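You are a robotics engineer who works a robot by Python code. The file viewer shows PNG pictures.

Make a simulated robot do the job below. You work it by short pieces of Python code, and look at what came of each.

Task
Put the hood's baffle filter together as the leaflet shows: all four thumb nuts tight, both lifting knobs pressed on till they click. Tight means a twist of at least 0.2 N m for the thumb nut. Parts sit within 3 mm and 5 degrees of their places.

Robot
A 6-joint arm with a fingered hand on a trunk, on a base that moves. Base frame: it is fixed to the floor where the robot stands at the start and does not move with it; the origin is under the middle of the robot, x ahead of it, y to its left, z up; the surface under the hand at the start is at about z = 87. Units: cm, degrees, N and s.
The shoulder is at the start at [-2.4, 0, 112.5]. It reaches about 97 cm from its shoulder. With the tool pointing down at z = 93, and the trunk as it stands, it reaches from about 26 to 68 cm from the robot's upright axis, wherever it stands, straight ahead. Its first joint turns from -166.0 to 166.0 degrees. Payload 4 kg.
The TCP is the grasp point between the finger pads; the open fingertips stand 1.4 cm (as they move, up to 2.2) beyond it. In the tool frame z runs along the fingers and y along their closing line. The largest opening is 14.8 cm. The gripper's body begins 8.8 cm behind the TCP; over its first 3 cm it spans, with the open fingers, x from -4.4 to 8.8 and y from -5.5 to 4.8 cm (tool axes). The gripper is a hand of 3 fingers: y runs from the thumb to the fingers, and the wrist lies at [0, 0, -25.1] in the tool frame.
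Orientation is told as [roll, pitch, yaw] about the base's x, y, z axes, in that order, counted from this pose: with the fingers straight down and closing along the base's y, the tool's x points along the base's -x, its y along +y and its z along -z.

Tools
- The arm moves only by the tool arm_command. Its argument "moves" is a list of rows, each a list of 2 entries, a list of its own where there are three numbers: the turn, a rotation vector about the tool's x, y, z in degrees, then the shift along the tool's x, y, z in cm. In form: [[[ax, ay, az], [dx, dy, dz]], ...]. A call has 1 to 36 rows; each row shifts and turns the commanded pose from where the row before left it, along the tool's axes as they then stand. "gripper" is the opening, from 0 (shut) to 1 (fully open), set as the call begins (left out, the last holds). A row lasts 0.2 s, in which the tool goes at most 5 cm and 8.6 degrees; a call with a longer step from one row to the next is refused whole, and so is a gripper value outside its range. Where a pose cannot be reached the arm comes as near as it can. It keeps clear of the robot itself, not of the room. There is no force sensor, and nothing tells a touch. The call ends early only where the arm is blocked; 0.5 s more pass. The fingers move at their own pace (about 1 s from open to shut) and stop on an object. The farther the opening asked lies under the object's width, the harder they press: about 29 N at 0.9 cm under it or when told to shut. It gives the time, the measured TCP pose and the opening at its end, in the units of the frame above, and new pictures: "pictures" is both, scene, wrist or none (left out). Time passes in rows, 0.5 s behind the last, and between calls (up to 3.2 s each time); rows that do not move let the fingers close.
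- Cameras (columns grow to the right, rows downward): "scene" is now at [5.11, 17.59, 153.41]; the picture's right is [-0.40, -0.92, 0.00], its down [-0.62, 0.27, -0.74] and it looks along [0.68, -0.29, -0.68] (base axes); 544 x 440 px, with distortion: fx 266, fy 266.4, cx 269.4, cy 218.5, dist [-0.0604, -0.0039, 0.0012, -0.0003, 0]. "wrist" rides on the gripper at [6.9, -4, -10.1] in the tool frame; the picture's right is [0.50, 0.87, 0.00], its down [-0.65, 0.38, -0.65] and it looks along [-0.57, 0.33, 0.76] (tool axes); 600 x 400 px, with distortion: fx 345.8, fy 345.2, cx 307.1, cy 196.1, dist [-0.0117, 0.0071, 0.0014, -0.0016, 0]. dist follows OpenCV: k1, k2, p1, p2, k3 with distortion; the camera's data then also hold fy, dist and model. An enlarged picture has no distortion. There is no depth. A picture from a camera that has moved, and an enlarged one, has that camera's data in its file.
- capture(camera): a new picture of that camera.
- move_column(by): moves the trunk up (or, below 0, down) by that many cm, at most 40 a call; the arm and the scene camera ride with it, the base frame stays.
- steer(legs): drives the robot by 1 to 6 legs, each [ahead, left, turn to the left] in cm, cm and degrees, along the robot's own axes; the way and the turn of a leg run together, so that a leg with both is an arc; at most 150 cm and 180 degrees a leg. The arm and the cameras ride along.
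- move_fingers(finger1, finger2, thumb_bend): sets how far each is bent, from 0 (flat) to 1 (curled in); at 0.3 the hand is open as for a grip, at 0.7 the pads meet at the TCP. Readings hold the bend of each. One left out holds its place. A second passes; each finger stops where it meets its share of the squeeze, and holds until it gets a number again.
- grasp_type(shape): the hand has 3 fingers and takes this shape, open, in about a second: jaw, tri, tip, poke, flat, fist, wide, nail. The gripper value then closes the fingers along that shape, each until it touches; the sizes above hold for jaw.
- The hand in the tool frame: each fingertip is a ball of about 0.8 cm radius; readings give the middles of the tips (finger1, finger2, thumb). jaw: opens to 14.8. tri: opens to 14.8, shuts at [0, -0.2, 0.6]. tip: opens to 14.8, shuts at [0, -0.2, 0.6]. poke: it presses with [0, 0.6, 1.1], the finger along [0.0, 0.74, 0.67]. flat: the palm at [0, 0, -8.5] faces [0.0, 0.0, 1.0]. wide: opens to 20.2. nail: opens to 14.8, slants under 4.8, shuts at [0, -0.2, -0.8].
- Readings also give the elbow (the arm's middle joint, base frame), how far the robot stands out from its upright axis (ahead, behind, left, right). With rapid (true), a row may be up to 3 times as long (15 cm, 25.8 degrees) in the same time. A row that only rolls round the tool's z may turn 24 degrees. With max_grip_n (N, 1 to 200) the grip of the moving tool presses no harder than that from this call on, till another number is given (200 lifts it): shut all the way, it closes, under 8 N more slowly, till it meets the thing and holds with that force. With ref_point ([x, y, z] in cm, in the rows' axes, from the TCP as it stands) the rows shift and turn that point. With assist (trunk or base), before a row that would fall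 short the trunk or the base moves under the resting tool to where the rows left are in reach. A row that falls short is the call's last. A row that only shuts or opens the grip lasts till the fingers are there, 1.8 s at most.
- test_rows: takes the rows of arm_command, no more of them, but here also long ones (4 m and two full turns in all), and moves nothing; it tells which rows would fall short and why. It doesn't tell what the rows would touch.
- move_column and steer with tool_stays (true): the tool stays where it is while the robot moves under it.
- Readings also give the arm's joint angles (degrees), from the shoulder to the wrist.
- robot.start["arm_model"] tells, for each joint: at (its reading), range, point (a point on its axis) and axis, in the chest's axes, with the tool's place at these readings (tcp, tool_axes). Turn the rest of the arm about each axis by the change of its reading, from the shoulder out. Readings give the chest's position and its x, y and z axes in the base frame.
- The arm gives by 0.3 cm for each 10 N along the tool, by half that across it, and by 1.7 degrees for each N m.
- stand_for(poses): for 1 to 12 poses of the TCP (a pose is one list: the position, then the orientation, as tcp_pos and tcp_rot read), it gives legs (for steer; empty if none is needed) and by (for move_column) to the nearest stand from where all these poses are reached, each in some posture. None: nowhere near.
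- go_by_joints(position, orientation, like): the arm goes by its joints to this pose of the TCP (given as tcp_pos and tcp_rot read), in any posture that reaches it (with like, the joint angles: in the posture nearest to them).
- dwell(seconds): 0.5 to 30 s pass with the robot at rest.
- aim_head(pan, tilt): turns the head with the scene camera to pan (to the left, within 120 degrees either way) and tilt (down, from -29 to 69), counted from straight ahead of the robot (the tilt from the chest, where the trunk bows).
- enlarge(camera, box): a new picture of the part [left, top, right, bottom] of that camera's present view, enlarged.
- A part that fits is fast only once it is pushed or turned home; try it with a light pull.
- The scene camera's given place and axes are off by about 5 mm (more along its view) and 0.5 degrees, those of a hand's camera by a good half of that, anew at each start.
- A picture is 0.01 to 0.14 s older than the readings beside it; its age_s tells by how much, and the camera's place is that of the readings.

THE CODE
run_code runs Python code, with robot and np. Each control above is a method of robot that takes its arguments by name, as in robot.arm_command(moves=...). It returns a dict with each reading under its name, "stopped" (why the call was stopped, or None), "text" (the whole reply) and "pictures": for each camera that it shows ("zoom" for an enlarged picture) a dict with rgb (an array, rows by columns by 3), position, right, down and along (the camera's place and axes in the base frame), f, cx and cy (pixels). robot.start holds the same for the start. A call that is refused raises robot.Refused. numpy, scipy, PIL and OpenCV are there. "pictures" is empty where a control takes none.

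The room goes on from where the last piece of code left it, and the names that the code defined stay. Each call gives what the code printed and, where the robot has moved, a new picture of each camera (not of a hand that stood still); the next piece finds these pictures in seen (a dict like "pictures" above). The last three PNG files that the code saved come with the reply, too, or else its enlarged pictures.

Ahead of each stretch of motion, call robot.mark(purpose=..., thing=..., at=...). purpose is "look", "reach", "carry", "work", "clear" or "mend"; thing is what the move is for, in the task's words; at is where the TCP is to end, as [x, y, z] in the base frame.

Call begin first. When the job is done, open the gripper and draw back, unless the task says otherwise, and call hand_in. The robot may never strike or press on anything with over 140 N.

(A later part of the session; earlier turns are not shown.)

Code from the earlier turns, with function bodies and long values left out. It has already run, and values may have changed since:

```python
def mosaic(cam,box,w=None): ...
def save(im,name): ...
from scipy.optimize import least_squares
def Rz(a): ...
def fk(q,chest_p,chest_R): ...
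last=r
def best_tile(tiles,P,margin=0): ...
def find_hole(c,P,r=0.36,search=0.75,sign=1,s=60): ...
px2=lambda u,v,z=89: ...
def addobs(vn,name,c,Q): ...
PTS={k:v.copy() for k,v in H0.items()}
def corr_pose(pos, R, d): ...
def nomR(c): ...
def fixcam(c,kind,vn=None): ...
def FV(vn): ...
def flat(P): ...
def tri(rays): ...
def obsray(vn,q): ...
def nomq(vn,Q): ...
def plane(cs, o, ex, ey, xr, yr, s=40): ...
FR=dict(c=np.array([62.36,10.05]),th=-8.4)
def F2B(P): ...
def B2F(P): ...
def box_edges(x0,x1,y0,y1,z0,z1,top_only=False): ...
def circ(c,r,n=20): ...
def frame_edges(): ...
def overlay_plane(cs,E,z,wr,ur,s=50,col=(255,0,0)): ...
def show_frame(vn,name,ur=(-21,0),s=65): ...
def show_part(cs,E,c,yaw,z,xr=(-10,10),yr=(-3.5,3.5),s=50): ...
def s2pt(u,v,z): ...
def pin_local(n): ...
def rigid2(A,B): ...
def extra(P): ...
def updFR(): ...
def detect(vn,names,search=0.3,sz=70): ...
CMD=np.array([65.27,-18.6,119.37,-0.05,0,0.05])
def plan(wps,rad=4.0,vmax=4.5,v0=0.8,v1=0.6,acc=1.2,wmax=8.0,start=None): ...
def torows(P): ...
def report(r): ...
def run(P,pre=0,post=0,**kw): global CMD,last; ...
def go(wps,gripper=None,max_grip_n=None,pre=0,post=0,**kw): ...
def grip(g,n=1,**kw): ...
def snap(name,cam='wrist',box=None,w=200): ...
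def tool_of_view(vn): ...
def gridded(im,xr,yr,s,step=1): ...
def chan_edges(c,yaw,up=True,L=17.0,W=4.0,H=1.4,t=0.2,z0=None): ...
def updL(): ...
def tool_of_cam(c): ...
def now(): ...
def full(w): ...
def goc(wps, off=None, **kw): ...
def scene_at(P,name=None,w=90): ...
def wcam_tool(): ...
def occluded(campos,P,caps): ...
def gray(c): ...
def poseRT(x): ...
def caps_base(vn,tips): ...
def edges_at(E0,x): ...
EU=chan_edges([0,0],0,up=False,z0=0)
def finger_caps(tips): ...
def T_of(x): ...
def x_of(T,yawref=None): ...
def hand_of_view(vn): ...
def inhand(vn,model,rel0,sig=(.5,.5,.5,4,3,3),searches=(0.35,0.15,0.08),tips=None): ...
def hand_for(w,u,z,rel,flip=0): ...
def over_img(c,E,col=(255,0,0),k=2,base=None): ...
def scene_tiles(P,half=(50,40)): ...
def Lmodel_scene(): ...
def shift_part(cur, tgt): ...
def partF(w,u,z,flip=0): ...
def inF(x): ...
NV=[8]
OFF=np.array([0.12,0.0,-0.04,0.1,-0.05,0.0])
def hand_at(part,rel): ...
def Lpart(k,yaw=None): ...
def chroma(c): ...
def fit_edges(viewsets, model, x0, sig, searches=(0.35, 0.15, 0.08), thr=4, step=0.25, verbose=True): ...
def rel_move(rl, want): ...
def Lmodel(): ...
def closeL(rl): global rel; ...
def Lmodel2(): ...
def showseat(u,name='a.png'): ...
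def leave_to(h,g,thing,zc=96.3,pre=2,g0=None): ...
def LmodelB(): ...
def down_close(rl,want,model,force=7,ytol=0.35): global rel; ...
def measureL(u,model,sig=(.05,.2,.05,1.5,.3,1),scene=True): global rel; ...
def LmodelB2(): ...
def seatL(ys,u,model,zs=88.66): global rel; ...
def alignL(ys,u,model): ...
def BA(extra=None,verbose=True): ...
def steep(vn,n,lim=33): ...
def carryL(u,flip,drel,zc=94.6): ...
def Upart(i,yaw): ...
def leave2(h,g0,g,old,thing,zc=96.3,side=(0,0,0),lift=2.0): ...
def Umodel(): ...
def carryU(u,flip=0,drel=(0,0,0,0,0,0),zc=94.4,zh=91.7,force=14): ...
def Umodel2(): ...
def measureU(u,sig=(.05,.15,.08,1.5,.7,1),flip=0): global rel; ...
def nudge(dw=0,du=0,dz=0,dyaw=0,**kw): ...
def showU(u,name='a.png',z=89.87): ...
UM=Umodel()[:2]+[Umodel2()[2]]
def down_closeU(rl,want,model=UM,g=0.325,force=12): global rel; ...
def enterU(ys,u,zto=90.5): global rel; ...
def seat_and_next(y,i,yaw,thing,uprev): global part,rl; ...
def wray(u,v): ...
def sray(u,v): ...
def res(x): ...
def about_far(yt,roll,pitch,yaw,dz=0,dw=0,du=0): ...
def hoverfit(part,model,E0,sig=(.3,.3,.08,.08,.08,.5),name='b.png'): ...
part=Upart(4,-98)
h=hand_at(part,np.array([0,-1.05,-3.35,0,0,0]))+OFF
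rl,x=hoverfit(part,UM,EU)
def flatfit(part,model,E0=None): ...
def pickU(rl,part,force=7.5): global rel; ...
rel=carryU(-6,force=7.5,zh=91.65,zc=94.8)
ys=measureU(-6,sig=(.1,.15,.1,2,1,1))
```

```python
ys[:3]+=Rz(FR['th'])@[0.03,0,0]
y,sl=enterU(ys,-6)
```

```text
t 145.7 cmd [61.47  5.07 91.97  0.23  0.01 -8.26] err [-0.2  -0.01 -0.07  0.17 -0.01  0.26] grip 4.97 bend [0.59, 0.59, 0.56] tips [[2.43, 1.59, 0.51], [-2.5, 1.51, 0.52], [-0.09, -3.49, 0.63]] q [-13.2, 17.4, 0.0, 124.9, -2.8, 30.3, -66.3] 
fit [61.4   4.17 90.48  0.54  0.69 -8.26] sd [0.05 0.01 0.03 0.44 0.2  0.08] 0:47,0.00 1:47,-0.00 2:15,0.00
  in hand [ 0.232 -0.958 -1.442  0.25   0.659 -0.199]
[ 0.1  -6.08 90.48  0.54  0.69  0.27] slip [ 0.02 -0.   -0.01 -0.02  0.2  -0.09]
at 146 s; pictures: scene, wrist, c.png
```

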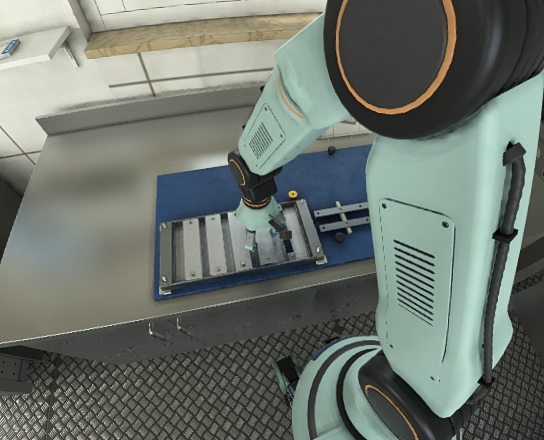

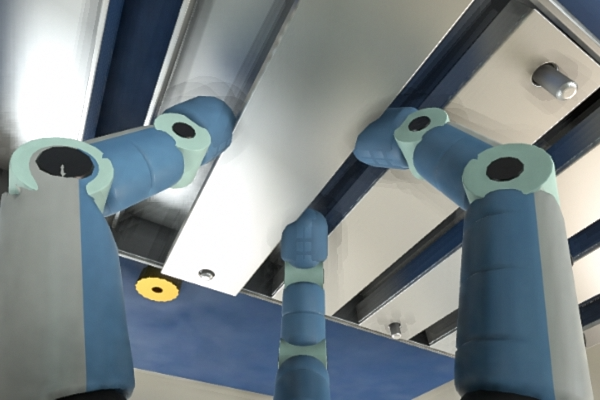

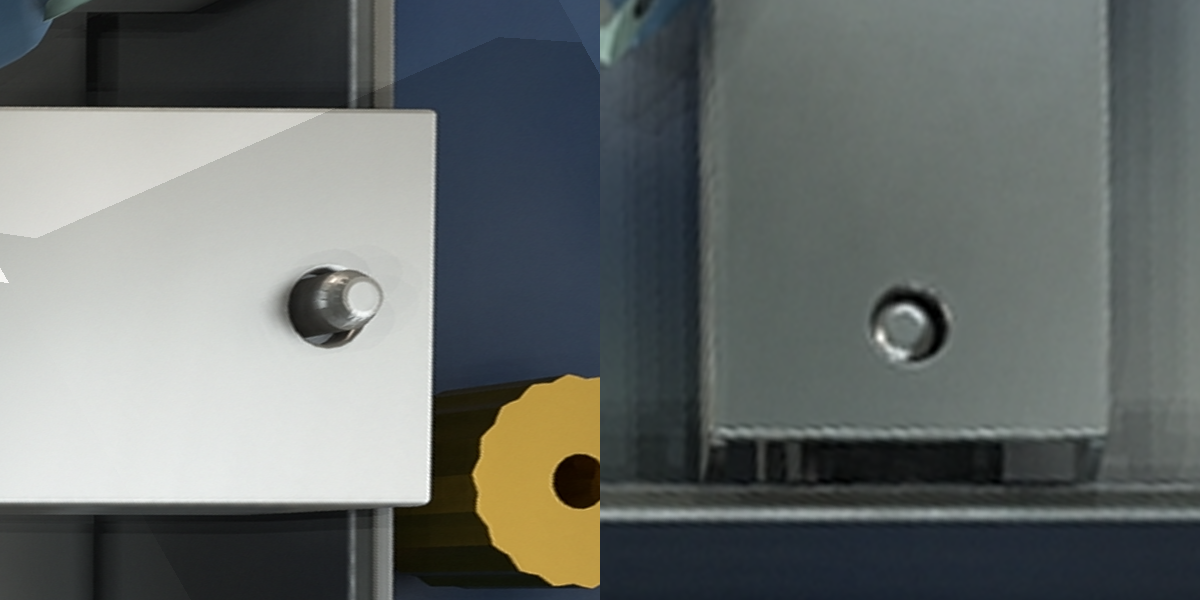

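```python
nudge(dz=89.87-y[2],v1=0.15)
part=Upart(5,-8); h=hand_at(part,np.array([0,-1.05,-3.35,0,0,0]))+OFF
leave2(h,0.415,0.5,'upper baffle','fifth upper baffle',side=Rz(FR['th'])@[0,-0.08,0])
rl,x=hoverfit(part,UM,EU); showU(-6)
```

```text
t 146.4 cmd [61.47  5.07 91.36  0.23  0.01 -8.26] err [-0.18  0.08 -0.13  0.17 -0.01  0.26] grip 4.97 bend [0.59, 0.59, 0.56] tips [[2.43, 1.59, 0.51], [-2.5, 1.51, 0.52], [-0.09, -3.49, 0.63]] q [-13.2, 18.2, 0.0, 125.0, -3.0, 29.3, -66.1] 
t 147.7 cmd [61.47  5.07 91.36  0.23  0.01 -8.26] err [-0.24  0.04 -0.07  0.17 -0.01  0.26] grip 6.12 bend [0.54, 0.54, 0.53] tips [[3.33, 1.89, 0.61], [-3.33, 1.88, 0.59], [-0.05, -3.87, 0.6]] q [-13.2, 18.3, 0.0, 125.1, -3.0, 29.1, -66.1] 
t 148.7 cmd [61.45  4.99 93.36  0.23  0.01 -8.26] err [-0.09 -0.04 -0.01  0.17 -0.11  0.26] grip 6.16 bend [0.53, 0.54, 0.53] tips [[3.33, 1.89, 0.61], [-3.33, 1.88, 0.59], [-0.05, -3.87, 0.6]] q [-13.0, 15.6, 0.0, 124.6, -2.7, 32.2, -66.7] 
t 152.3 cmd [ 74.34 -46.3   91.66   0.1   -0.05  -8.32] err [ 0.02 -0.09  0.05 -0.1  -0.05 -0.28] grip 7.35 bend [0.5, 0.5, 0.5] tips [[3.86, 2.21, 0.57], [-3.93, 2.24, 0.6], [-0.07, -4.45, 0.56]] q [39.9, 53.6, 0.0, 56.1, 5.5, 64.4, -123.5] 
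fit [ 73.82 -47.42  88.62   0.01  -0.01  -8.18] sd [0.03 0.   0.02 0.08 0.08 0.05] 0:56,0.00 1:46,0.00 2:15,-0.00
  part-expected [-0.25 -0.09  0.28  0.01 -0.01  0.13] rel [-0.42 -1.15 -3.15  0.    0.09  0.25]
at 152 s; pictures: scene, wrist, b.png, a.png
```

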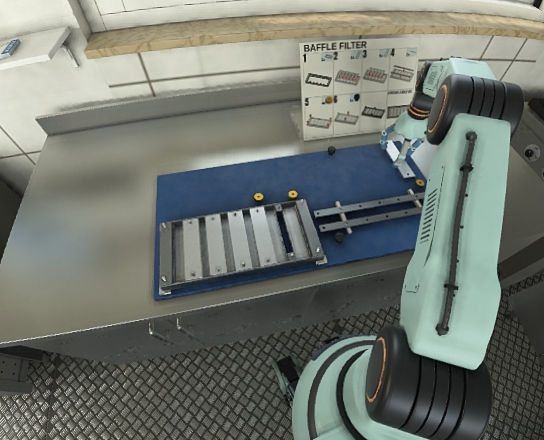

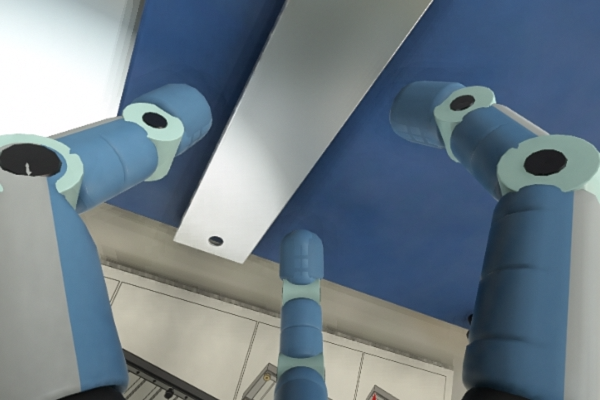

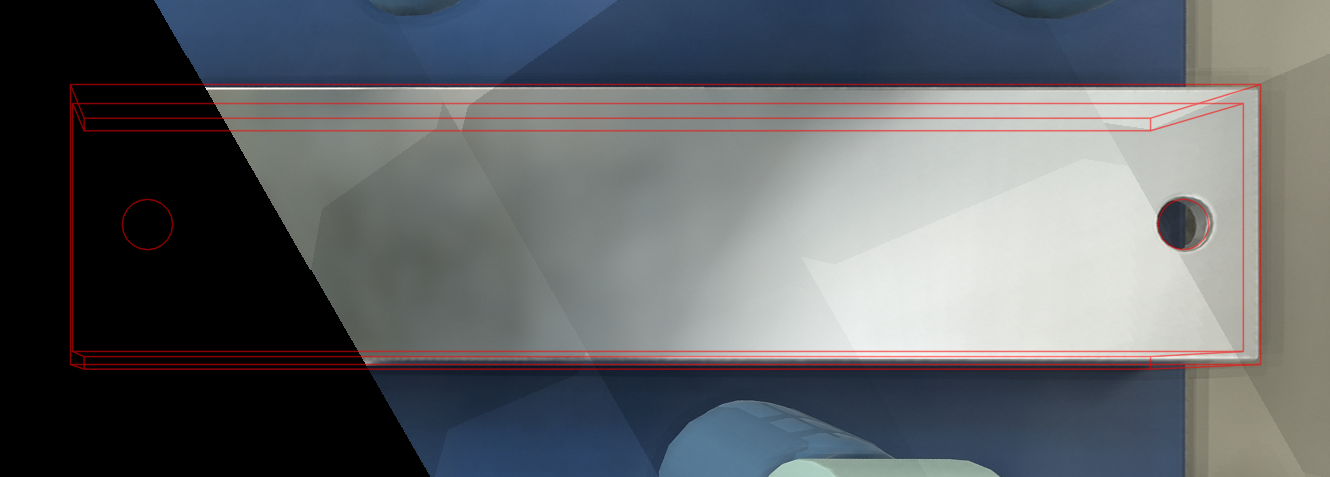

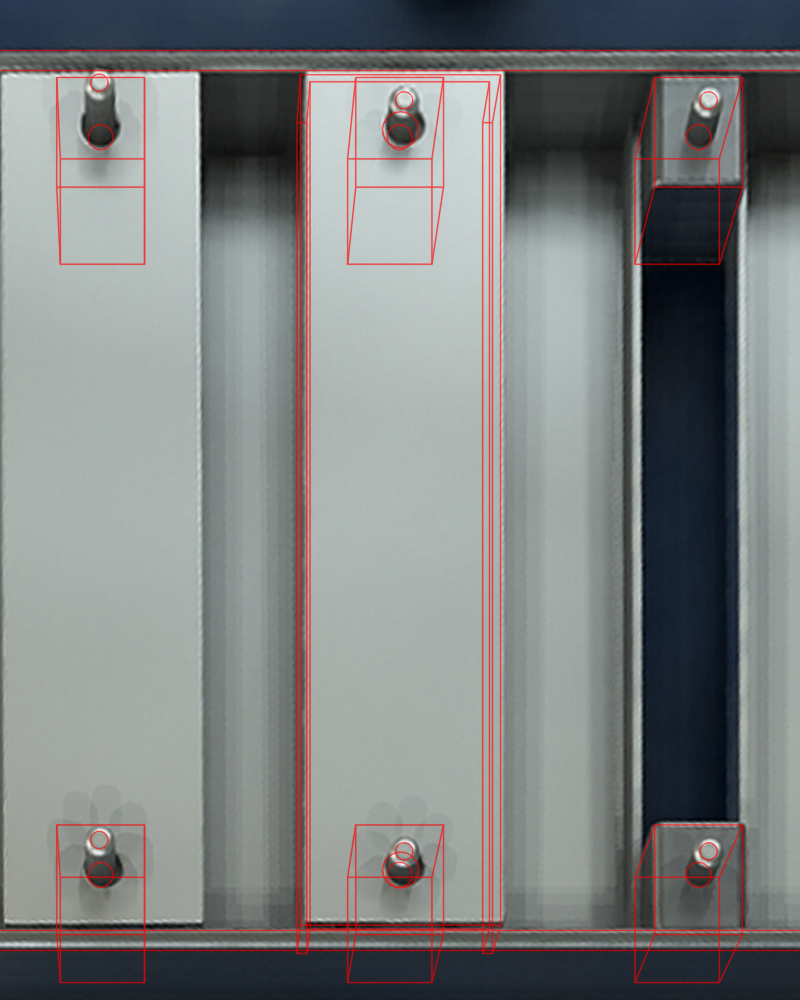

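```python
UM=[Umodel()[0],((-8.4,-2.0,1.36),(8.4,-2.0,1.36),(0,1,0),1),Umodel2()[2]]
rl,x=hoverfit(part,UM,EU); assert abs(x[2]-part[2])<0.18
def pickU(rl,part,force=7.5):
    global rel
    h=rel_move(rl,np.array([0,-1.0,-1.4,0,0,0])); h[2]=part[2]+1.4-0.08; print(h-CMD); assert np.abs(h-CMD)[:2].max()<0.5
    m=h.copy(); m[2]=CMD[2]-0.4
    go([m,h],vmax=0.55,v0=0.35,v1=0.2,rad=0.15)
    r2=flatfit(part,UM); zr=part[2]-(now()[2]+last['tcp_pos'][2])/2
    assert abs(r2[1]+1)<0.3 and abs(r2[5])<1.5 and abs(r2[0])<0.4 and r2[2]>-1.53 and zr>-1.55,'check'
    run(np.array([CMD]),pre=1,gripper=0,max_grip_n=force)
    rel=flatfit(part,UM,EU); assert abs(rel[2]-r2[2])<0.12
pickU(rl,part)
rel=carryU(-12,force=7.5,zh=91.65,zc=94.9,drel=(0.05,-0.08,-0.03,0.3,0.3,0.2))
ys=measureU(-12,sig=(.1,.15,.1,2,1,1))
```

```text
fit [ 74.12 -47.37  88.39   0.     0.    -8.15] sd [0.03 0.01 0.02 0.08 0.08 0.05] 0:57,0.00 1:51,0.00 2:15,-0.00
  part-expected [ 0.05 -0.04  0.04  0.    0.    0.16] rel [-0.13 -1.06 -3.38 -0.01  0.11  0.28]
[-0.137 -0.038 -1.99  -0.008  0.105  0.28 ]
t 153.3 cmd [ 74.21 -46.33  89.67   0.09   0.05  -8.04] err [-0.18  0.02  0.03  0.01 -0.15  0.04] grip 7.36 bend [0.5, 0.5, 0.5] tips [[3.86, 2.21, 0.57], [-3.93, 2.24, 0.6], [-0.07, -4.45, 0.56]] q [39.9, 54.8, 0.0, 57.1, 5.6, 62.3, -124.2] 
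fit [ 74.09 -47.36  88.36  -0.     0.    -8.32] sd [0.03 0.01 0.02 0.08 0.08 0.05] 0:59,0.00 1:54,-0.00 2:15,-0.00
  part-expected [ 0.01 -0.02  0.01 -0.    0.   -0.  ] rel [ 0.08 -1.02 -1.41 -0.05  0.04 -0.23] by readings -1.39
t 154.8 cmd [ 74.21 -46.33  89.67   0.09   0.05  -8.04] err [-0.12  0.02  0.14  0.01 -0.05  0.04] grip 5.48 bend [0.57, 0.55, 0.54] tips [[2.84, 1.74, 0.63], [-3.05, 1.85, 0.62], [0.0, -3.77, 0.57]] q [39.9, 54.8, 0.0, 57.2, 5.6, 62.4, -124.2] 
fit [ 74.1  -47.32  88.37  -0.     0.    -8.1 ] sd [0.03 0.01 0.02 0.08 0.08 0.05] 0:48,0.00 1:48,-0.00 2:15,-0.00
  part-expected [ 0.03  0.02  0.03 -0.    0.    0.22] rel [ 0.17 -1.02 -1.41 -0.1  -0.06  0.01] by readings -1.45
t 158.6 cmd [60.49 -0.55 93.05 -0.1  -0.29 -8.73] err [-0.19 -0.06 -0.09 -0.    0.09  0.13] grip 5.01 bend [0.61, 0.6, 0.54] tips [[2.1, 1.32, 0.45], [-2.38, 1.4, 0.36], [0.0, -3.77, 0.57]] q [-5.1, 13.9, 0.0, 128.3, -1.6, 30.0, -74.9] 
fit [60.25 -1.8  91.53  0.49  0.34 -7.99] sd [0.05 0.01 0.02 0.45 0.21 0.07] 0:44,-0.00 1:47,-0.00 2:15,-0.00
  in hand [ 0.234 -1.171 -1.459  0.616  0.432  0.666]
wrist [ -0.15 -12.15  91.53   0.49   0.34   0.54] tcp [ -0.04 -12.14  91.5    0.51   0.23   0.59]
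hole [ 0.04 -0.04  0.  ] 0.37 91 0.013
scene [ -0.06 -12.17  91.51   0.5    0.29   0.57] near hole [ -7.45 -12.26  92.85] far hole [  7.34 -12.11  92.78] pin shift [ 0.01 -0.01  0.  ]
at 159 s; pictures: scene, wrist, b.png, a.png
```

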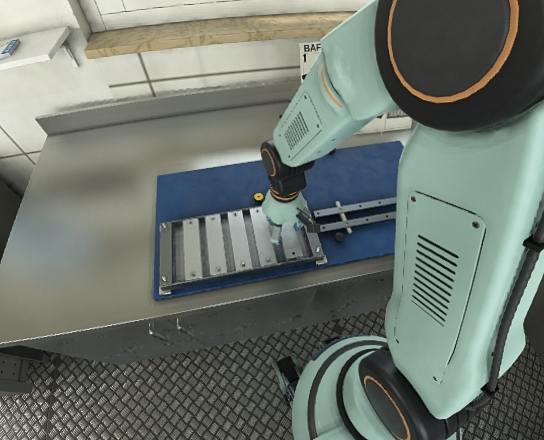

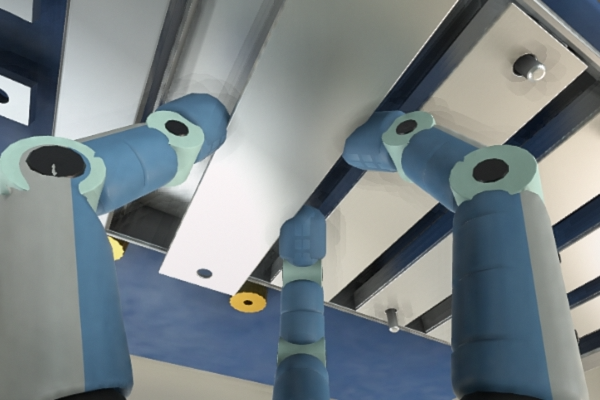

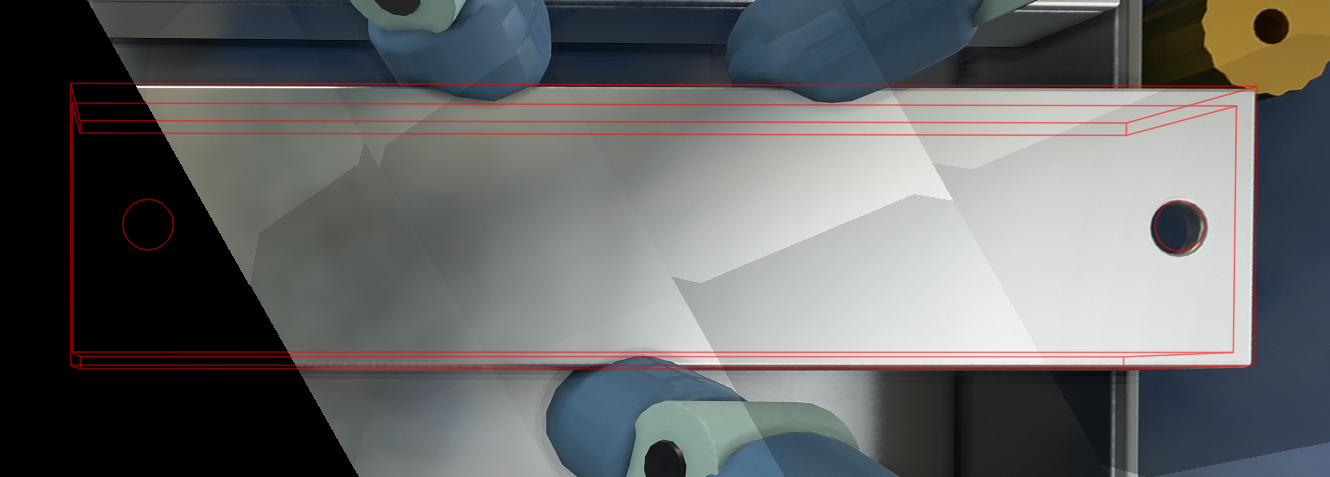

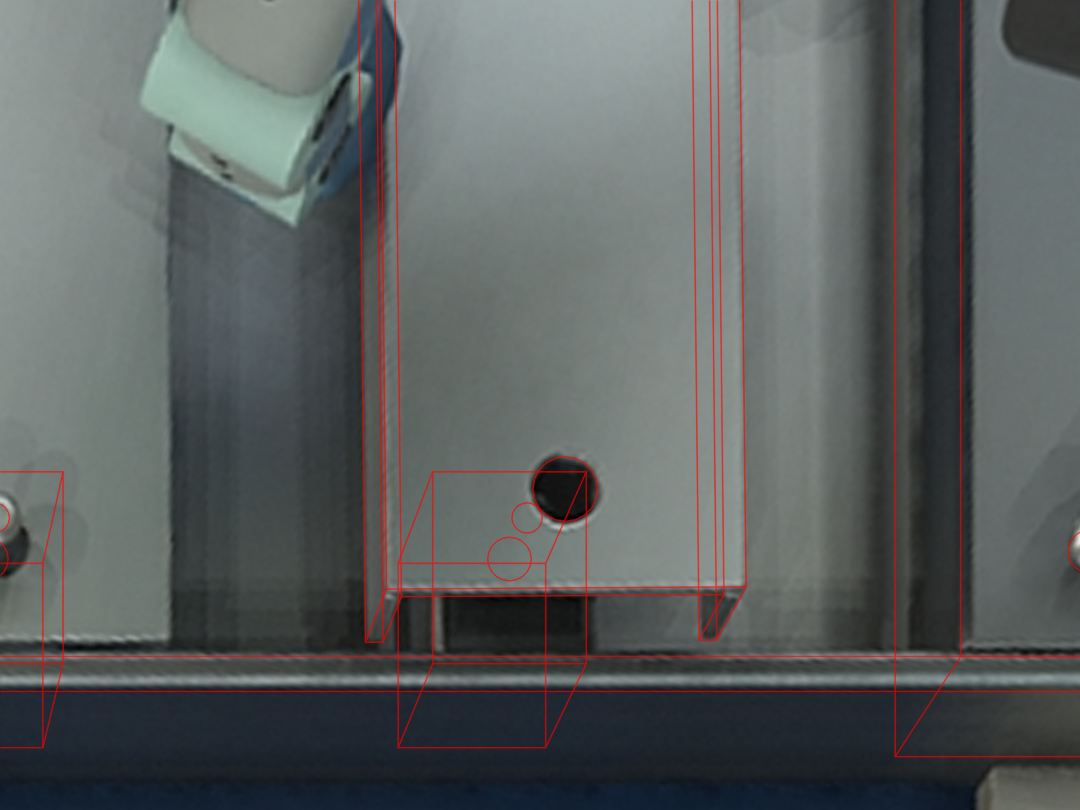

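```python
nudge(0.03,0.19,-0.25,-0.55)
ys=measureU(-12); ys[:3]+=Rz(FR['th'])@[0.02,0,0]
y,sl=enterU(ys,-12)
```

```text
t 159.2 cmd [60.55 -0.36 92.8  -0.1  -0.29 -9.28] err [-0.18 -0.15 -0.16 -0.    0.09  0.18] grip 5.01 bend [0.61, 0.6, 0.54] tips [[2.1, 1.32, 0.45], [-2.38, 1.4, 0.36], [0.0, -3.77, 0.57]] q [-5.5, 14.4, 0.0, 128.2, -1.7, 29.6, -73.9] 
fit [60.37 -1.5  91.13  0.48  0.34 -8.39] sd [0.04 0.01 0.02 0.41 0.19 0.07] 0:45,-0.00 1:47,-0.00 2:15,-0.00
  in hand [ 0.237 -1.169 -1.461  0.639  0.429  0.662]
wrist [ -0.07 -11.83  91.13   0.48   0.34   0.14] tcp [  0.01 -12.03  91.18   0.54   0.23   0.09]
hole [ 0.03 -0.    0.  ] 0.37 86 0.013
scene [ -0.01 -11.93  91.16   0.51   0.28   0.12] near hole [ -7.4  -11.96  92.49] far hole [  7.4  -11.93  92.42] pin shift [ 0.01 -0.    0.  ]
t 160.1 cmd [60.53 -0.42 92.14 -0.1  -0.29 -9.34] err [-0.2  -0.12 -0.1   0.1   0.09  0.24] grip 5.0 bend [0.61, 0.6, 0.54] tips [[2.1, 1.32, 0.45], [-2.38, 1.4, 0.36], [0.0, -3.77, 0.57]] q [-5.3, 15.2, 0.0, 128.3, -1.7, 28.7, -74.1] 
fit [60.41 -1.54 90.59  0.16  1.08 -8.56] sd [0.05 0.01 0.03 0.45 0.21 0.07] 0:45,0.00 1:47,-0.00 2:15,-0.00
  in hand [ 0.229 -1.178 -1.492  0.302  1.323  0.645]
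[ -0.03 -11.88  90.59   0.16   1.08  -0.03] slip [-0.01 -0.01 -0.03 -0.34  0.89 -0.02]
at 160 s; pictures: scene, wrist, b.png, a.png, c.png
```

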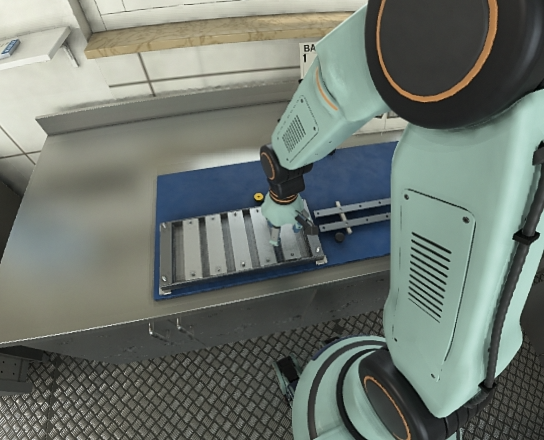

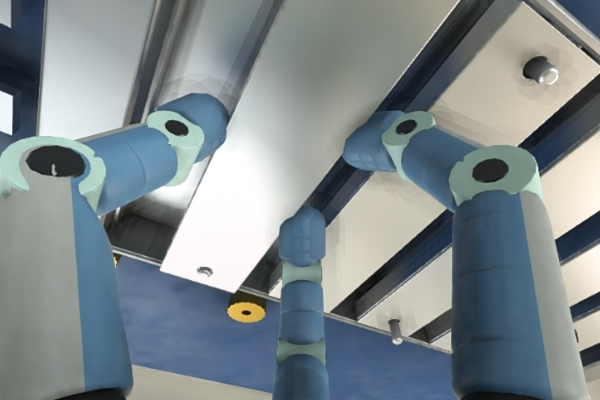

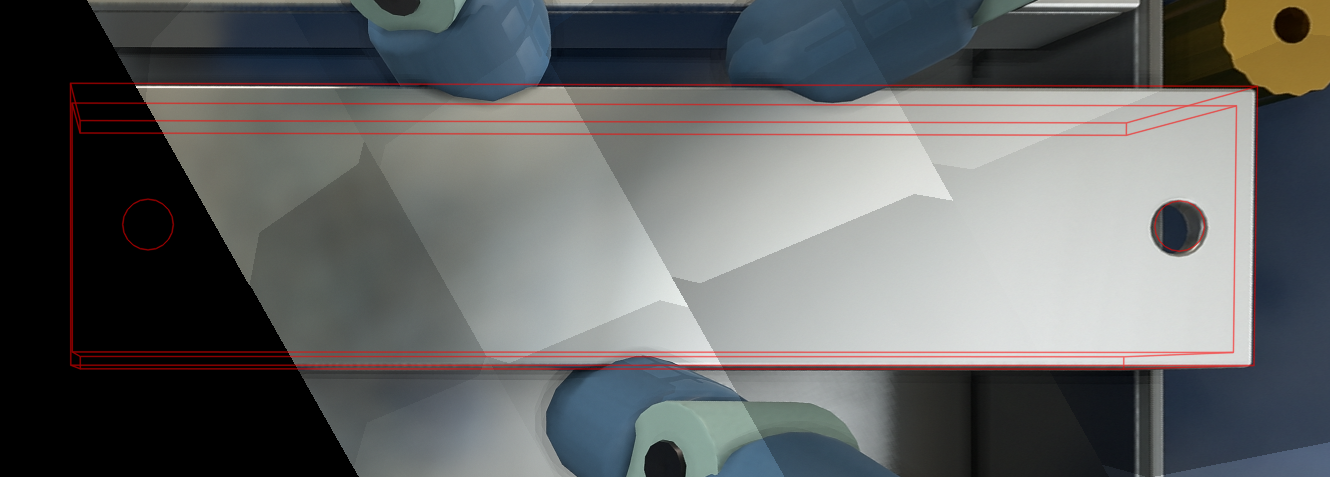

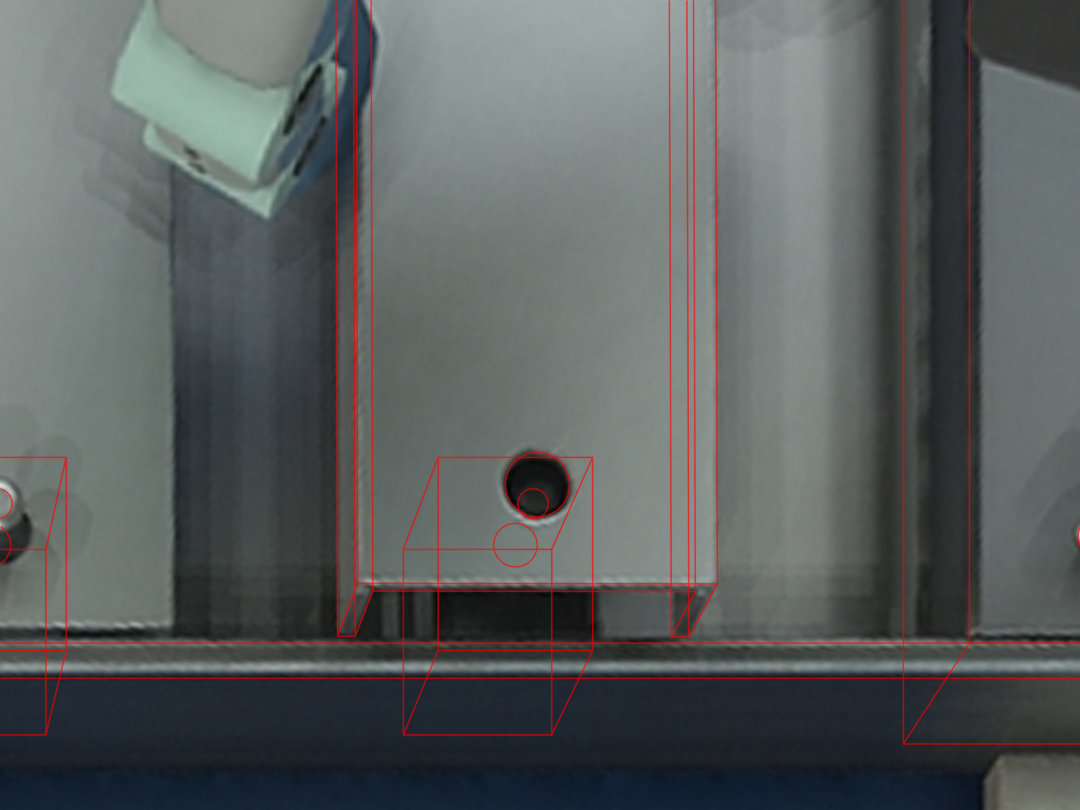

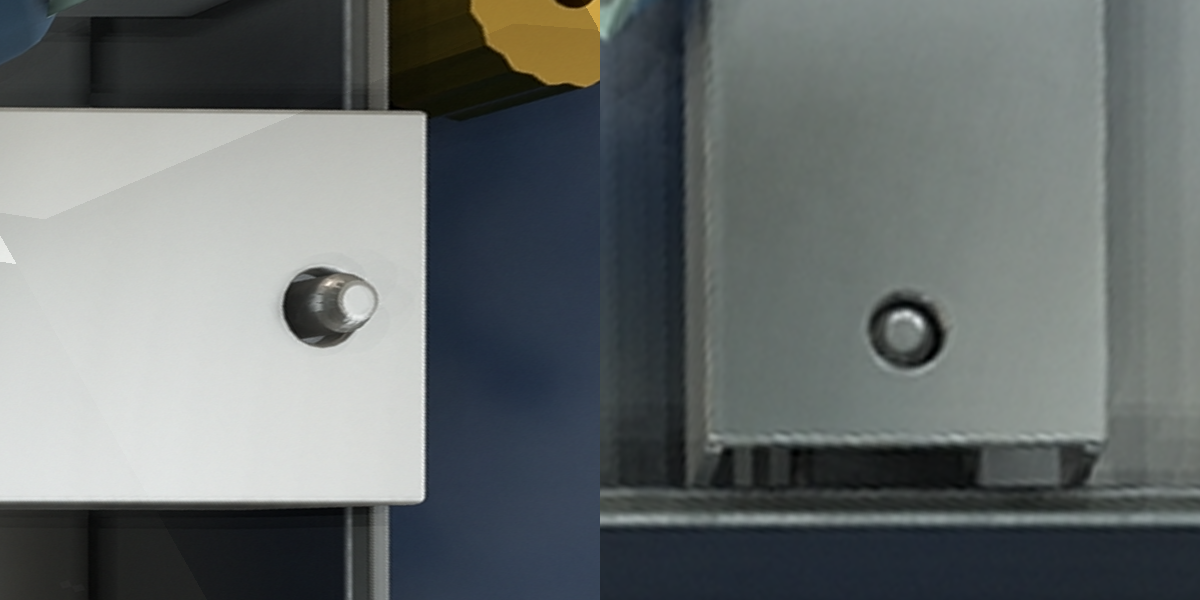

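```python
nudge(dz=89.87-y[2]+0.03,v1=0.15)
def strip_part(pre,yaw=-98):
    ks=[i for i in range(7) if (pre,i)!=('sf',4)]; xs=np.array([-18.6,-12,-6,0,6,12,18.6])[ks]; P=np.array([PTS['%s%d'%(pre,i)] for i in ks])
    th,t,e=rigid2(np.c_[xs,0*xs],P[:,:2]); print('strip res',np.abs(e).max().round(3))
    return np.r_[t,P[:,2].mean(),0,0,th]      # origin: middle of the top face
part=strip_part('sn'); print(part,strip_part('sf'))
ES=np.array(box_edges(-19.75,19.75,-1,1,-0.3,0)+[e for xx in(-18.6,-12,-6,0,6,12,18.6) for e in circ((xx,0,0),0.36)],float)
h=hand_at(part,np.array([0,-0.25,-2.0,0,0,0]))+OFF; print(h)
leave2(h,0.415,0.375,'upper baffle','first clamping strip',side=Rz(FR['th'])@[0,-0.08,0])
NV[0]+=1; w='W%d'%NV[0]; snap(w,w=150)
save(show_part(FV(w),edges_at(ES,part),part[:2],part[5],part[2],s=45,xr=(-9,21),yr=(-3,7)),'b.png')
T=[fixcam(c,'S','S2') for c in mosaic('scene',[155,195,330,300])]
E=np.vstack([edges_at(EU,partF(0,u,89.87)) for u in(12,6,0,-6,-12)])
save(overlay_plane(T,E,91.27,(-10,11),(-21,21),33),'a.png')
```

```text
t 160.9 cmd [60.53 -0.42 91.45 -0.1  -0.29 -9.34] err [-0.24 -0.14 -0.09 -0.   -0.01  0.24] grip 5.0 bend [0.61, 0.6, 0.54] tips [[2.1, 1.32, 0.45], [-2.38, 1.4, 0.36], [0.0, -3.77, 0.57]] q [-5.3, 16.2, 0.0, 128.5, -1.8, 27.4, -73.9] 
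strip res 0.006
strip res 0.008
[ 55.59  -30.567  89.863   0.      0.    -98.51 ] [ 60.307 -31.195  89.86    0.      0.    -98.533]
[ 55.957 -30.604  91.823   0.1    -0.05  -98.51 ]
t 162.2 cmd [60.53 -0.42 91.45 -0.1  -0.29 -9.34] err [-0.23 -0.18 -0.1   0.1   0.09  0.24] grip 6.03 bend [0.54, 0.54, 0.53] tips [[3.26, 1.83, 0.67], [-3.17, 1.81, 0.49], [-0.07, -3.89, 0.67]] q [-5.3, 16.2, 0.0, 128.5, -1.7, 27.5, -74.1] 
t 163.3 cmd [60.52 -0.5  93.45 -0.1  -0.29 -9.34] err [-0.24 -0.06 -0.14  0.1  -0.01  0.24] grip 6.14 bend [0.53, 0.54, 0.53] tips [[3.27, 1.92, 0.68], [-3.28, 1.98, 0.56], [-0.07, -3.89, 0.67]] q [-5.3, 13.4, 0.0, 128.2, -1.6, 30.6, -74.2] 
t 167.0 cmd [ 55.96 -30.6   91.82   0.1   -0.05 -98.51] err [-0.02 -0.21  0.02  0.   -0.25 -0.19] grip 5.38 bend [0.55, 0.55, 0.55] tips [[3.1, 1.78, 0.55], [-3.12, 1.83, 0.58], [0.06, -3.65, 0.65]] q [39.4, 22.0, 0.0, 119.3, 8.6, 33.1, -37.6]
at 167 s; pictures: scene, wrist, b.png, a.png
```

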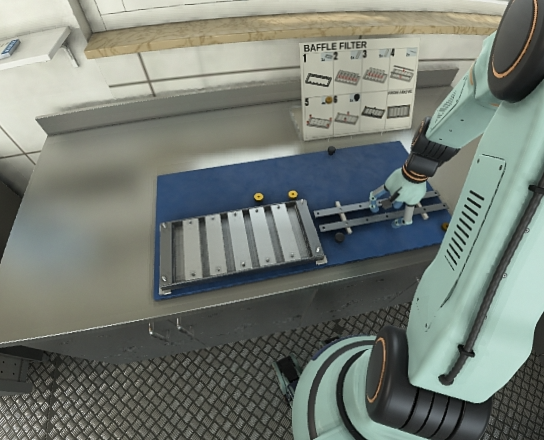

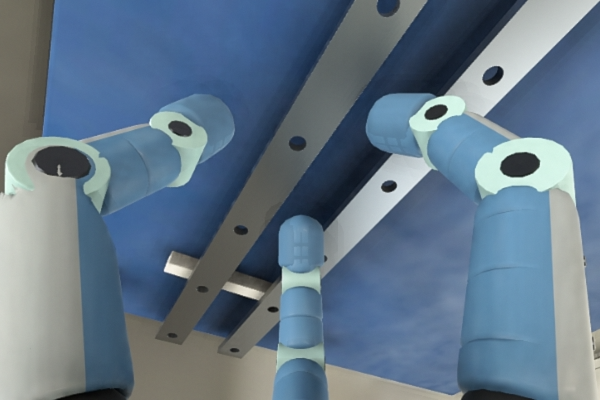

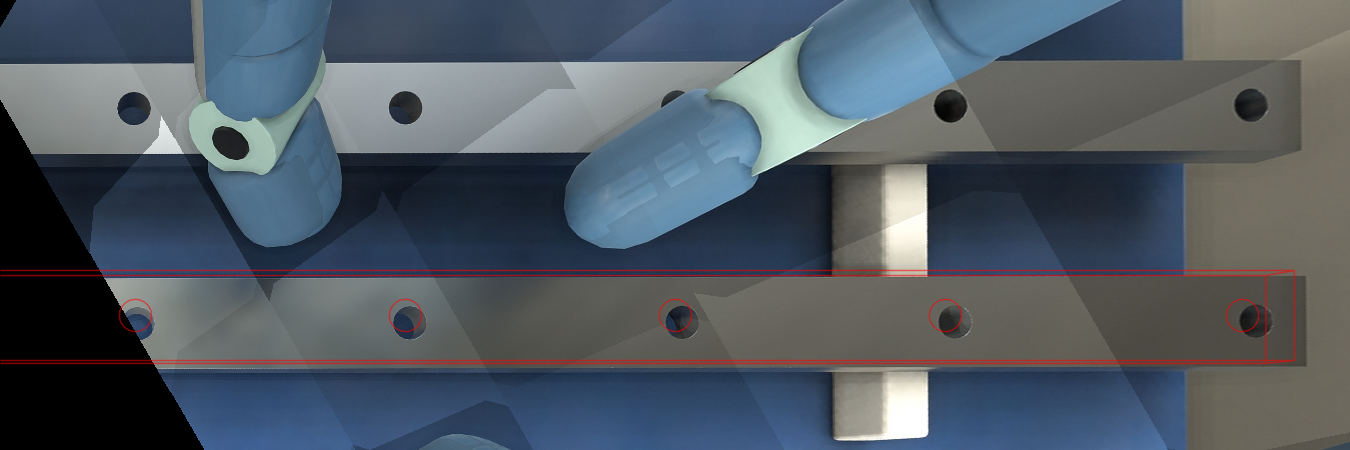

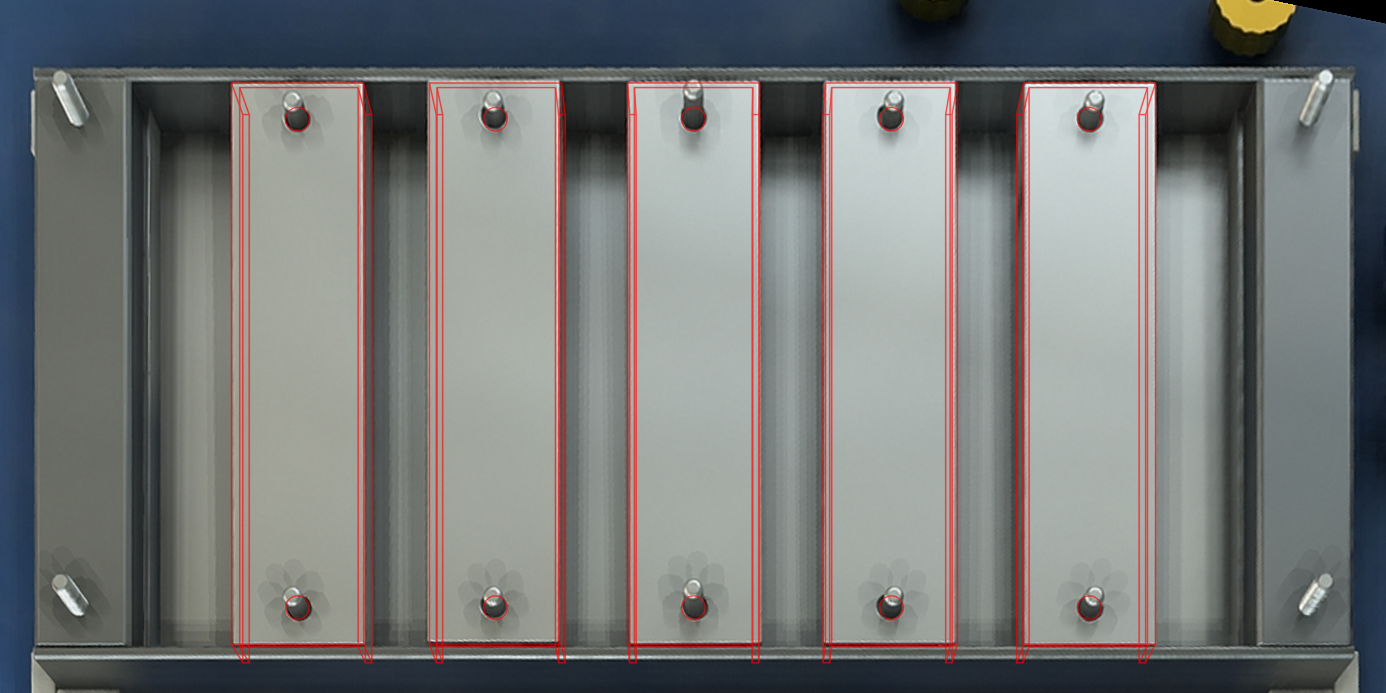

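```python
HX=(-18.6,-12,-6,0,6,12,18.6)
ES=np.array(box_edges(-19.72,19.72,-1,1,-0.5,0)+[e for xx in HX for e in circ((xx,0,0),0.36)],float)
def Smodel(holes=HX[2:]):
    m=[((-7,1,0),(19.6,1,0),(0,-1,0),0),((-7,-1,0),(19.6,-1,0),(0,1,0),0),((19.72,-0.9,0),(19.72,0.9,0),(-1,0,0),0)]
    a=np.radians(np.arange(0,361,30)); r=0.365
    for xx in holes:
        for p,q in zip(a[:-1],a[1:]): m.append(((xx+r*np.cos(p),r*np.sin(p),0),(xx+r*np.cos(q),r*np.sin(q),0),(np.cos((p+q)/2),np.sin((p+q)/2),0),1))
    return m
def strip_wrist(w,x0,sig,search=0.5,name='b.png'):
    T=FV(w); caps=caps_base(w,last['fingertips']); rays=[]
    for xx in HX:
        P=(T_of(x0)@[xx,0,0,1])[:3]; c=best_tile(T,P,12)
        if c is None or occluded(c['position'],P[None],caps)[0]: continue
        Q,R,s_,e,v=find_hole(c,P,r=0.36,search=search)
        if e<0.06 and 0.28<R<0.42: d=Q-c['position']; rays.append((xx,c['position'],d/np.linalg.norm(d)))
    sig=np.array(sig,float)
    f=least_squares(lambda x:np.r_[np.concatenate([np.cross((T_of(x)@[xx,0,0,1])[:3]-p,d)/0.02 for xx,p,d in rays]),(x-x0)/sig],x0)
    x=fit_edges([(T,caps)],Smodel(),f.x,np.minimum(sig,[.1,.1,.1,9,.3,.3]),searches=(0.08,0.05,0.04),thr=2,verbose=False)
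    rl=x_of(np.linalg.inv(T_of(hand_of_view(w)))@T_of(x)); print('holes',[r[0] for r in rays],'pts',f.x.round(2),'edges',x.round(2),'rel',rl.round(2))
    save(show_part(T,edges_at(ES,x),x[:2],x[5],x[2],s=48,xr=(-8,21),yr=(-2.5,2.5)),name); return rl,x
rl,x=strip_wrist(w,part,(.3,.3,.12,.1,.1,.3)); print((x-part).round(2))
```

```text
holes [-6, 0, 6, 12, 18.6] pts [ 55.36 -30.13  90.41   0.     0.51 -98.39] edges [ 55.37 -30.48  90.09  -0.05   0.22 -98.32] rel [-0.27 -0.3  -1.84  0.08  0.42  0.29]
[-0.22  0.09  0.22 -0.05  0.22  0.19]
at 167 s; pictures: b.png
```

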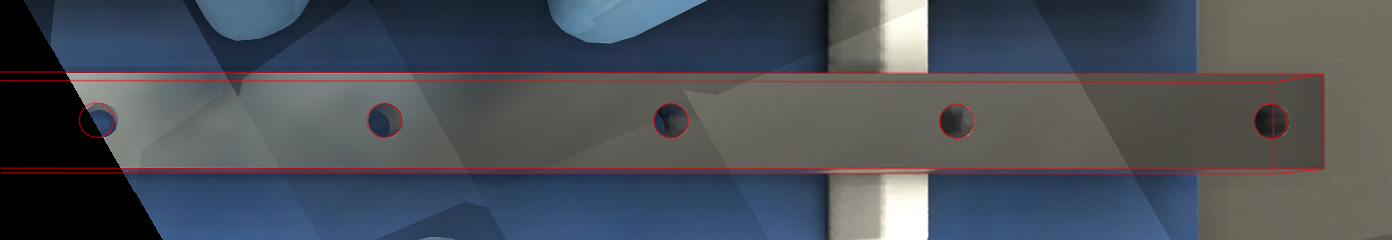

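```python
def Smodel(holes=HX[2:]):
    m=[((-7,1,0),(19.6,1,0),(0,-1,0),0),((-7,-1,0),(19.6,-1,0),(0,1,0),0),((19.72,-0.9,0),(19.72,0.9,0),(-1,0,0),0)]
    r=0.364
    for xx in holes:
        a=np.radians(np.arange(-70,71,20)+(180 if xx>0 else 215 if xx==0 else 265))
        for p,q in zip(a[:-1],a[1:]): m.append(((xx+r*np.cos(p),r*np.sin(p),0),(xx+r*np.cos(q),r*np.sin(q),0),(np.cos((p+q)/2),np.sin((p+q)/2),0),0))
    return m
def strip_wrist(w,x0,sig,searches=(0.25,0.15,0.08,0.04),name='b.png'):
    T=FV(w); caps=caps_base(w,last['fingertips'])
    x=fit_edges([(T,caps)],Smodel(),x0,sig,searches=searches,thr=2,verbose=False)
    rl=x_of(np.linalg.inv(T_of(hand_of_view(w)))@T_of(x)); print('strip',x.round(2),'rel',rl.round(2))
    save(show_part(T,edges_at(ES,x),x[:2],x[5],x[2],s=48,xr=(-8,21),yr=(-2.5,2.5)),name); return rl,x
rl,x=strip_wrist(w,part+np.r_[Rz(part[5])@[0.04,-0.15,0.1],0,0,0.1],(.3,.3,.12,.1,.1,.3)); print((x-part).round(2), now(), last['tcp_pos'])
```

```text
strip [ 55.39 -30.58  89.96   0.    -0.07 -98.4 ] rel [-0.18 -0.26 -1.96  0.13  0.14  0.21]
[-0.2  -0.01  0.1   0.   -0.07  0.11] [ 55.63  -30.791  91.926  -0.129  -0.204 -98.611] [55.94, -30.81, 91.84]
at 167 s; pictures: b.png
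```

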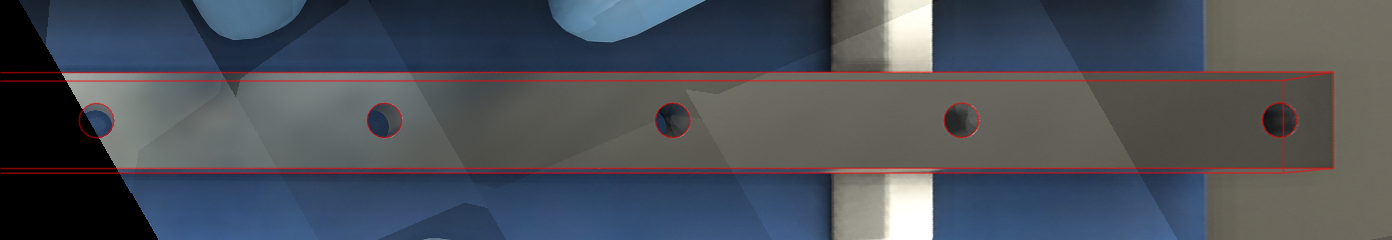

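```python
def downS(rl,part):
    want=np.array([0,-0.18,-0.38,0,0,0]); h=rel_move(rl,want); h[2]=part[2]+0.38-0.07; print(h-CMD); assert np.abs(h-CMD)[:2].max()<0.5
    m=h.copy(); m[2]=CMD[2]-0.35
    go([m,h],vmax=0.5,v0=0.3,v1=0.2,rad=0.15,max_grip_n=12)
    NV[0]+=1; w='W%d'%NV[0]; snap(w,w=150)
    x0=x_of(T_of(hand_of_view(w))@T_of(want),part[5]); x0[3:5]=0
    r2,x=strip_wrist(w,x0,(.3,.3,.12,.1,.1,.4)); print((x-part).round(2),'z by readings',part[2]-(now()[2]+last['tcp_pos'][2])/2); return r2
r2=downS(rl,part)
```

```text
[-0.055  0.191 -1.65   0.134  0.135  0.209]
t 168.0 cmd [ 55.9  -30.41  90.17   0.23   0.08 -98.3 ] err [-0.14 -0.27  0.08 -0.03  0.32  0.  ] grip 5.38 bend [0.55, 0.55, 0.55] tips [[3.1, 1.78, 0.55], [-3.12, 1.83, 0.58], [0.06, -3.65, 0.65]] q [39.3, 23.9, 0.0, 119.8, 10.1, 30.8, -39.5] 
strip [ 55.51 -30.53  89.93   0.01  -0.05 -98.42] rel [ 0.05 -0.14 -0.29 -0.15 -0.38 -0.31]
[-0.08  0.04  0.07  0.01 -0.05  0.09] z by readings -0.3728739203052527
at 168 s; pictures: scene, wrist, b.png
```

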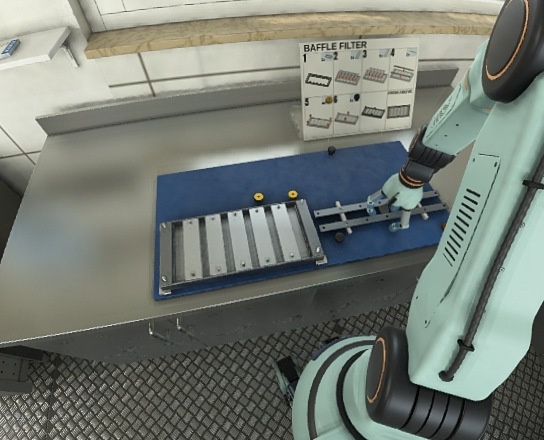

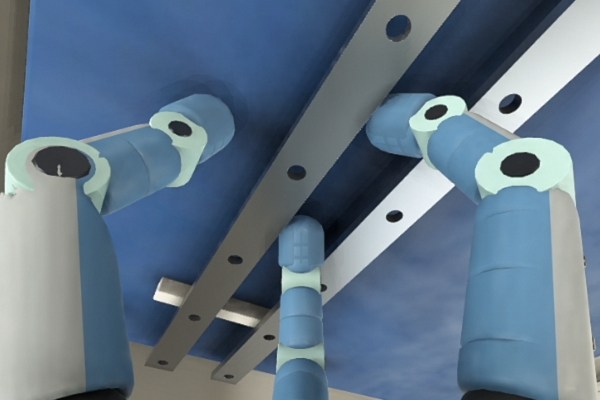

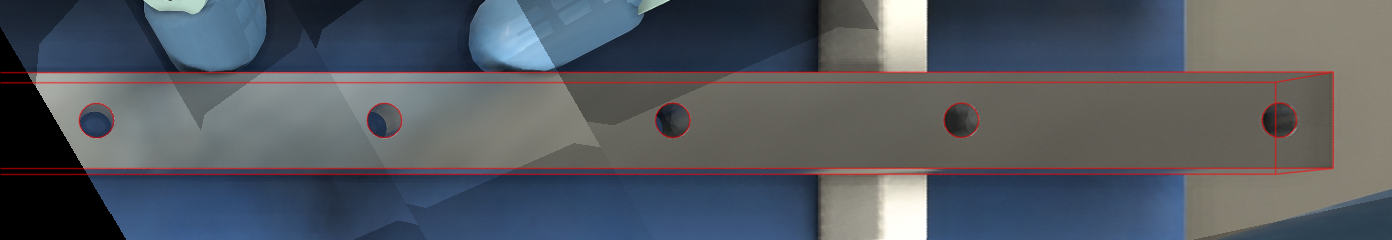

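```python
def fingers(**kw):
    global last
    r=robot.move_fingers(**kw); last=r; report(r); return r
fingers(finger1=0.565,finger2=0.565,thumb_bend=0.72)
NV[0]+=1; w='W%d'%NV[0]; snap(w,w=150)
x0=x_of(T_of(hand_of_view(w))@T_of(r2+[0,0.2,0,0,0,0]),part[5])
rel,x=strip_wrist(w,x0,(.2,.4,.1,1,.2,1),searches=(0.35,0.2,0.1,0.05))
```

```text
t 169.3 cmd [ 55.9  -30.41  90.17   0.23   0.08 -98.3 ] err [-0.16 -0.26  0.09 -0.03  0.32  0.  ] grip 2.9 bend [0.56, 0.56, 0.68] tips [[2.9, 1.79, 0.62], [-2.84, 1.83, 0.6], [-0.03, -1.5, 0.85]] q [39.3, 23.9, 0.0, 119.9, 10.1, 30.8, -39.5] 
strip [ 55.7  -30.55  89.92   0.21  -0.06 -98.44] rel [ 0.05  0.06 -0.31  0.03 -0.38 -0.32]
at 169 s; pictures: scene, wrist, b.png
```

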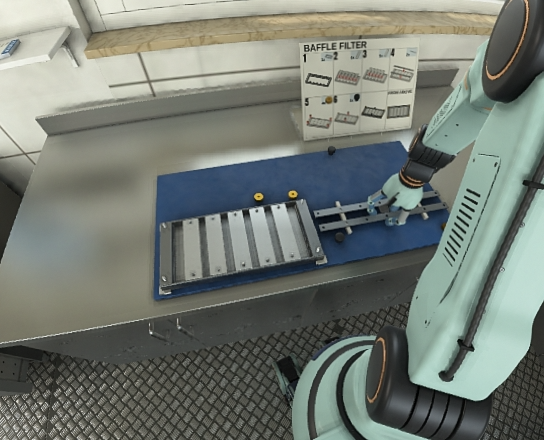

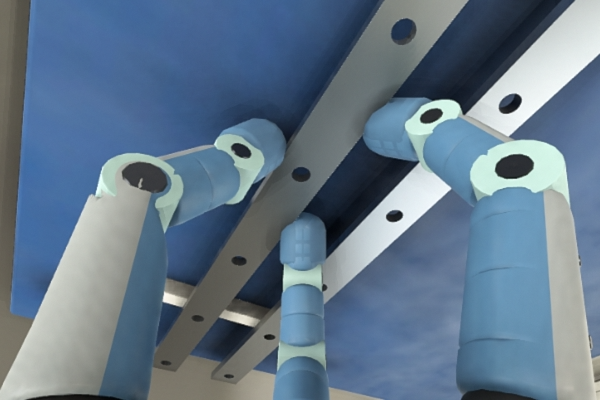

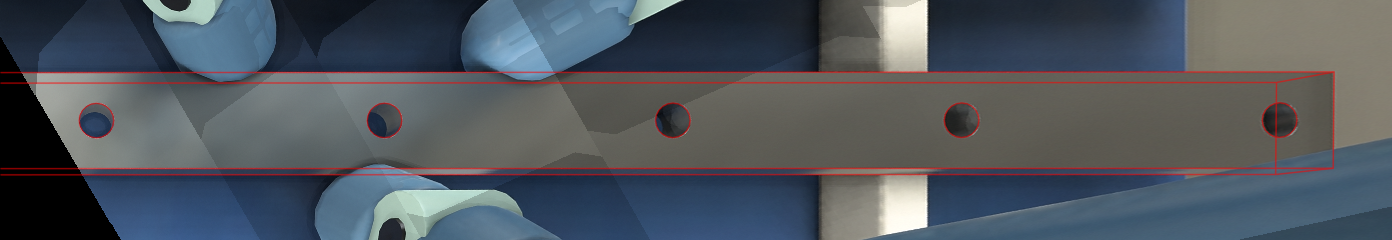

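```python
robot.mark(purpose='carry',thing='first clamping strip',at=list(F2B([7.4,0,92.6])))
go([CMD+[0,0,1.8,0,0,0]],vmax=0.7,v0=0.3,v1=0.7)
NV[0]+=1; w='W%d'%NV[0]; snap(w,w=150)
rel,x=strip_wrist(w,x_of(T_of(hand_of_view(w))@T_of(rel),part[5]),(.2,.3,.2,4,1,1),searches=(0.3,0.2,0.1,0.05))
```

```text
t 170.3 cmd [ 55.9  -30.41  91.97   0.23   0.08 -98.3 ] err [-0.09 -0.2  -0.09 -0.03  0.32  0.  ] grip 2.77 bend [0.55, 0.55, 0.69] tips [[2.91, 1.96, 0.56], [-2.94, 1.99, 0.51], [0.0, -1.13, 0.66]] q [39.5, 21.7, 0.0, 119.6, 9.4, 33.2, -38.9] 
strip [ 55.89 -30.51  91.8   -1.67   0.04 -99.59] rel [ 0.04  0.16 -0.08 -1.78 -0.3  -1.44]
at 170 s; pictures: scene, wrist, b.png
```

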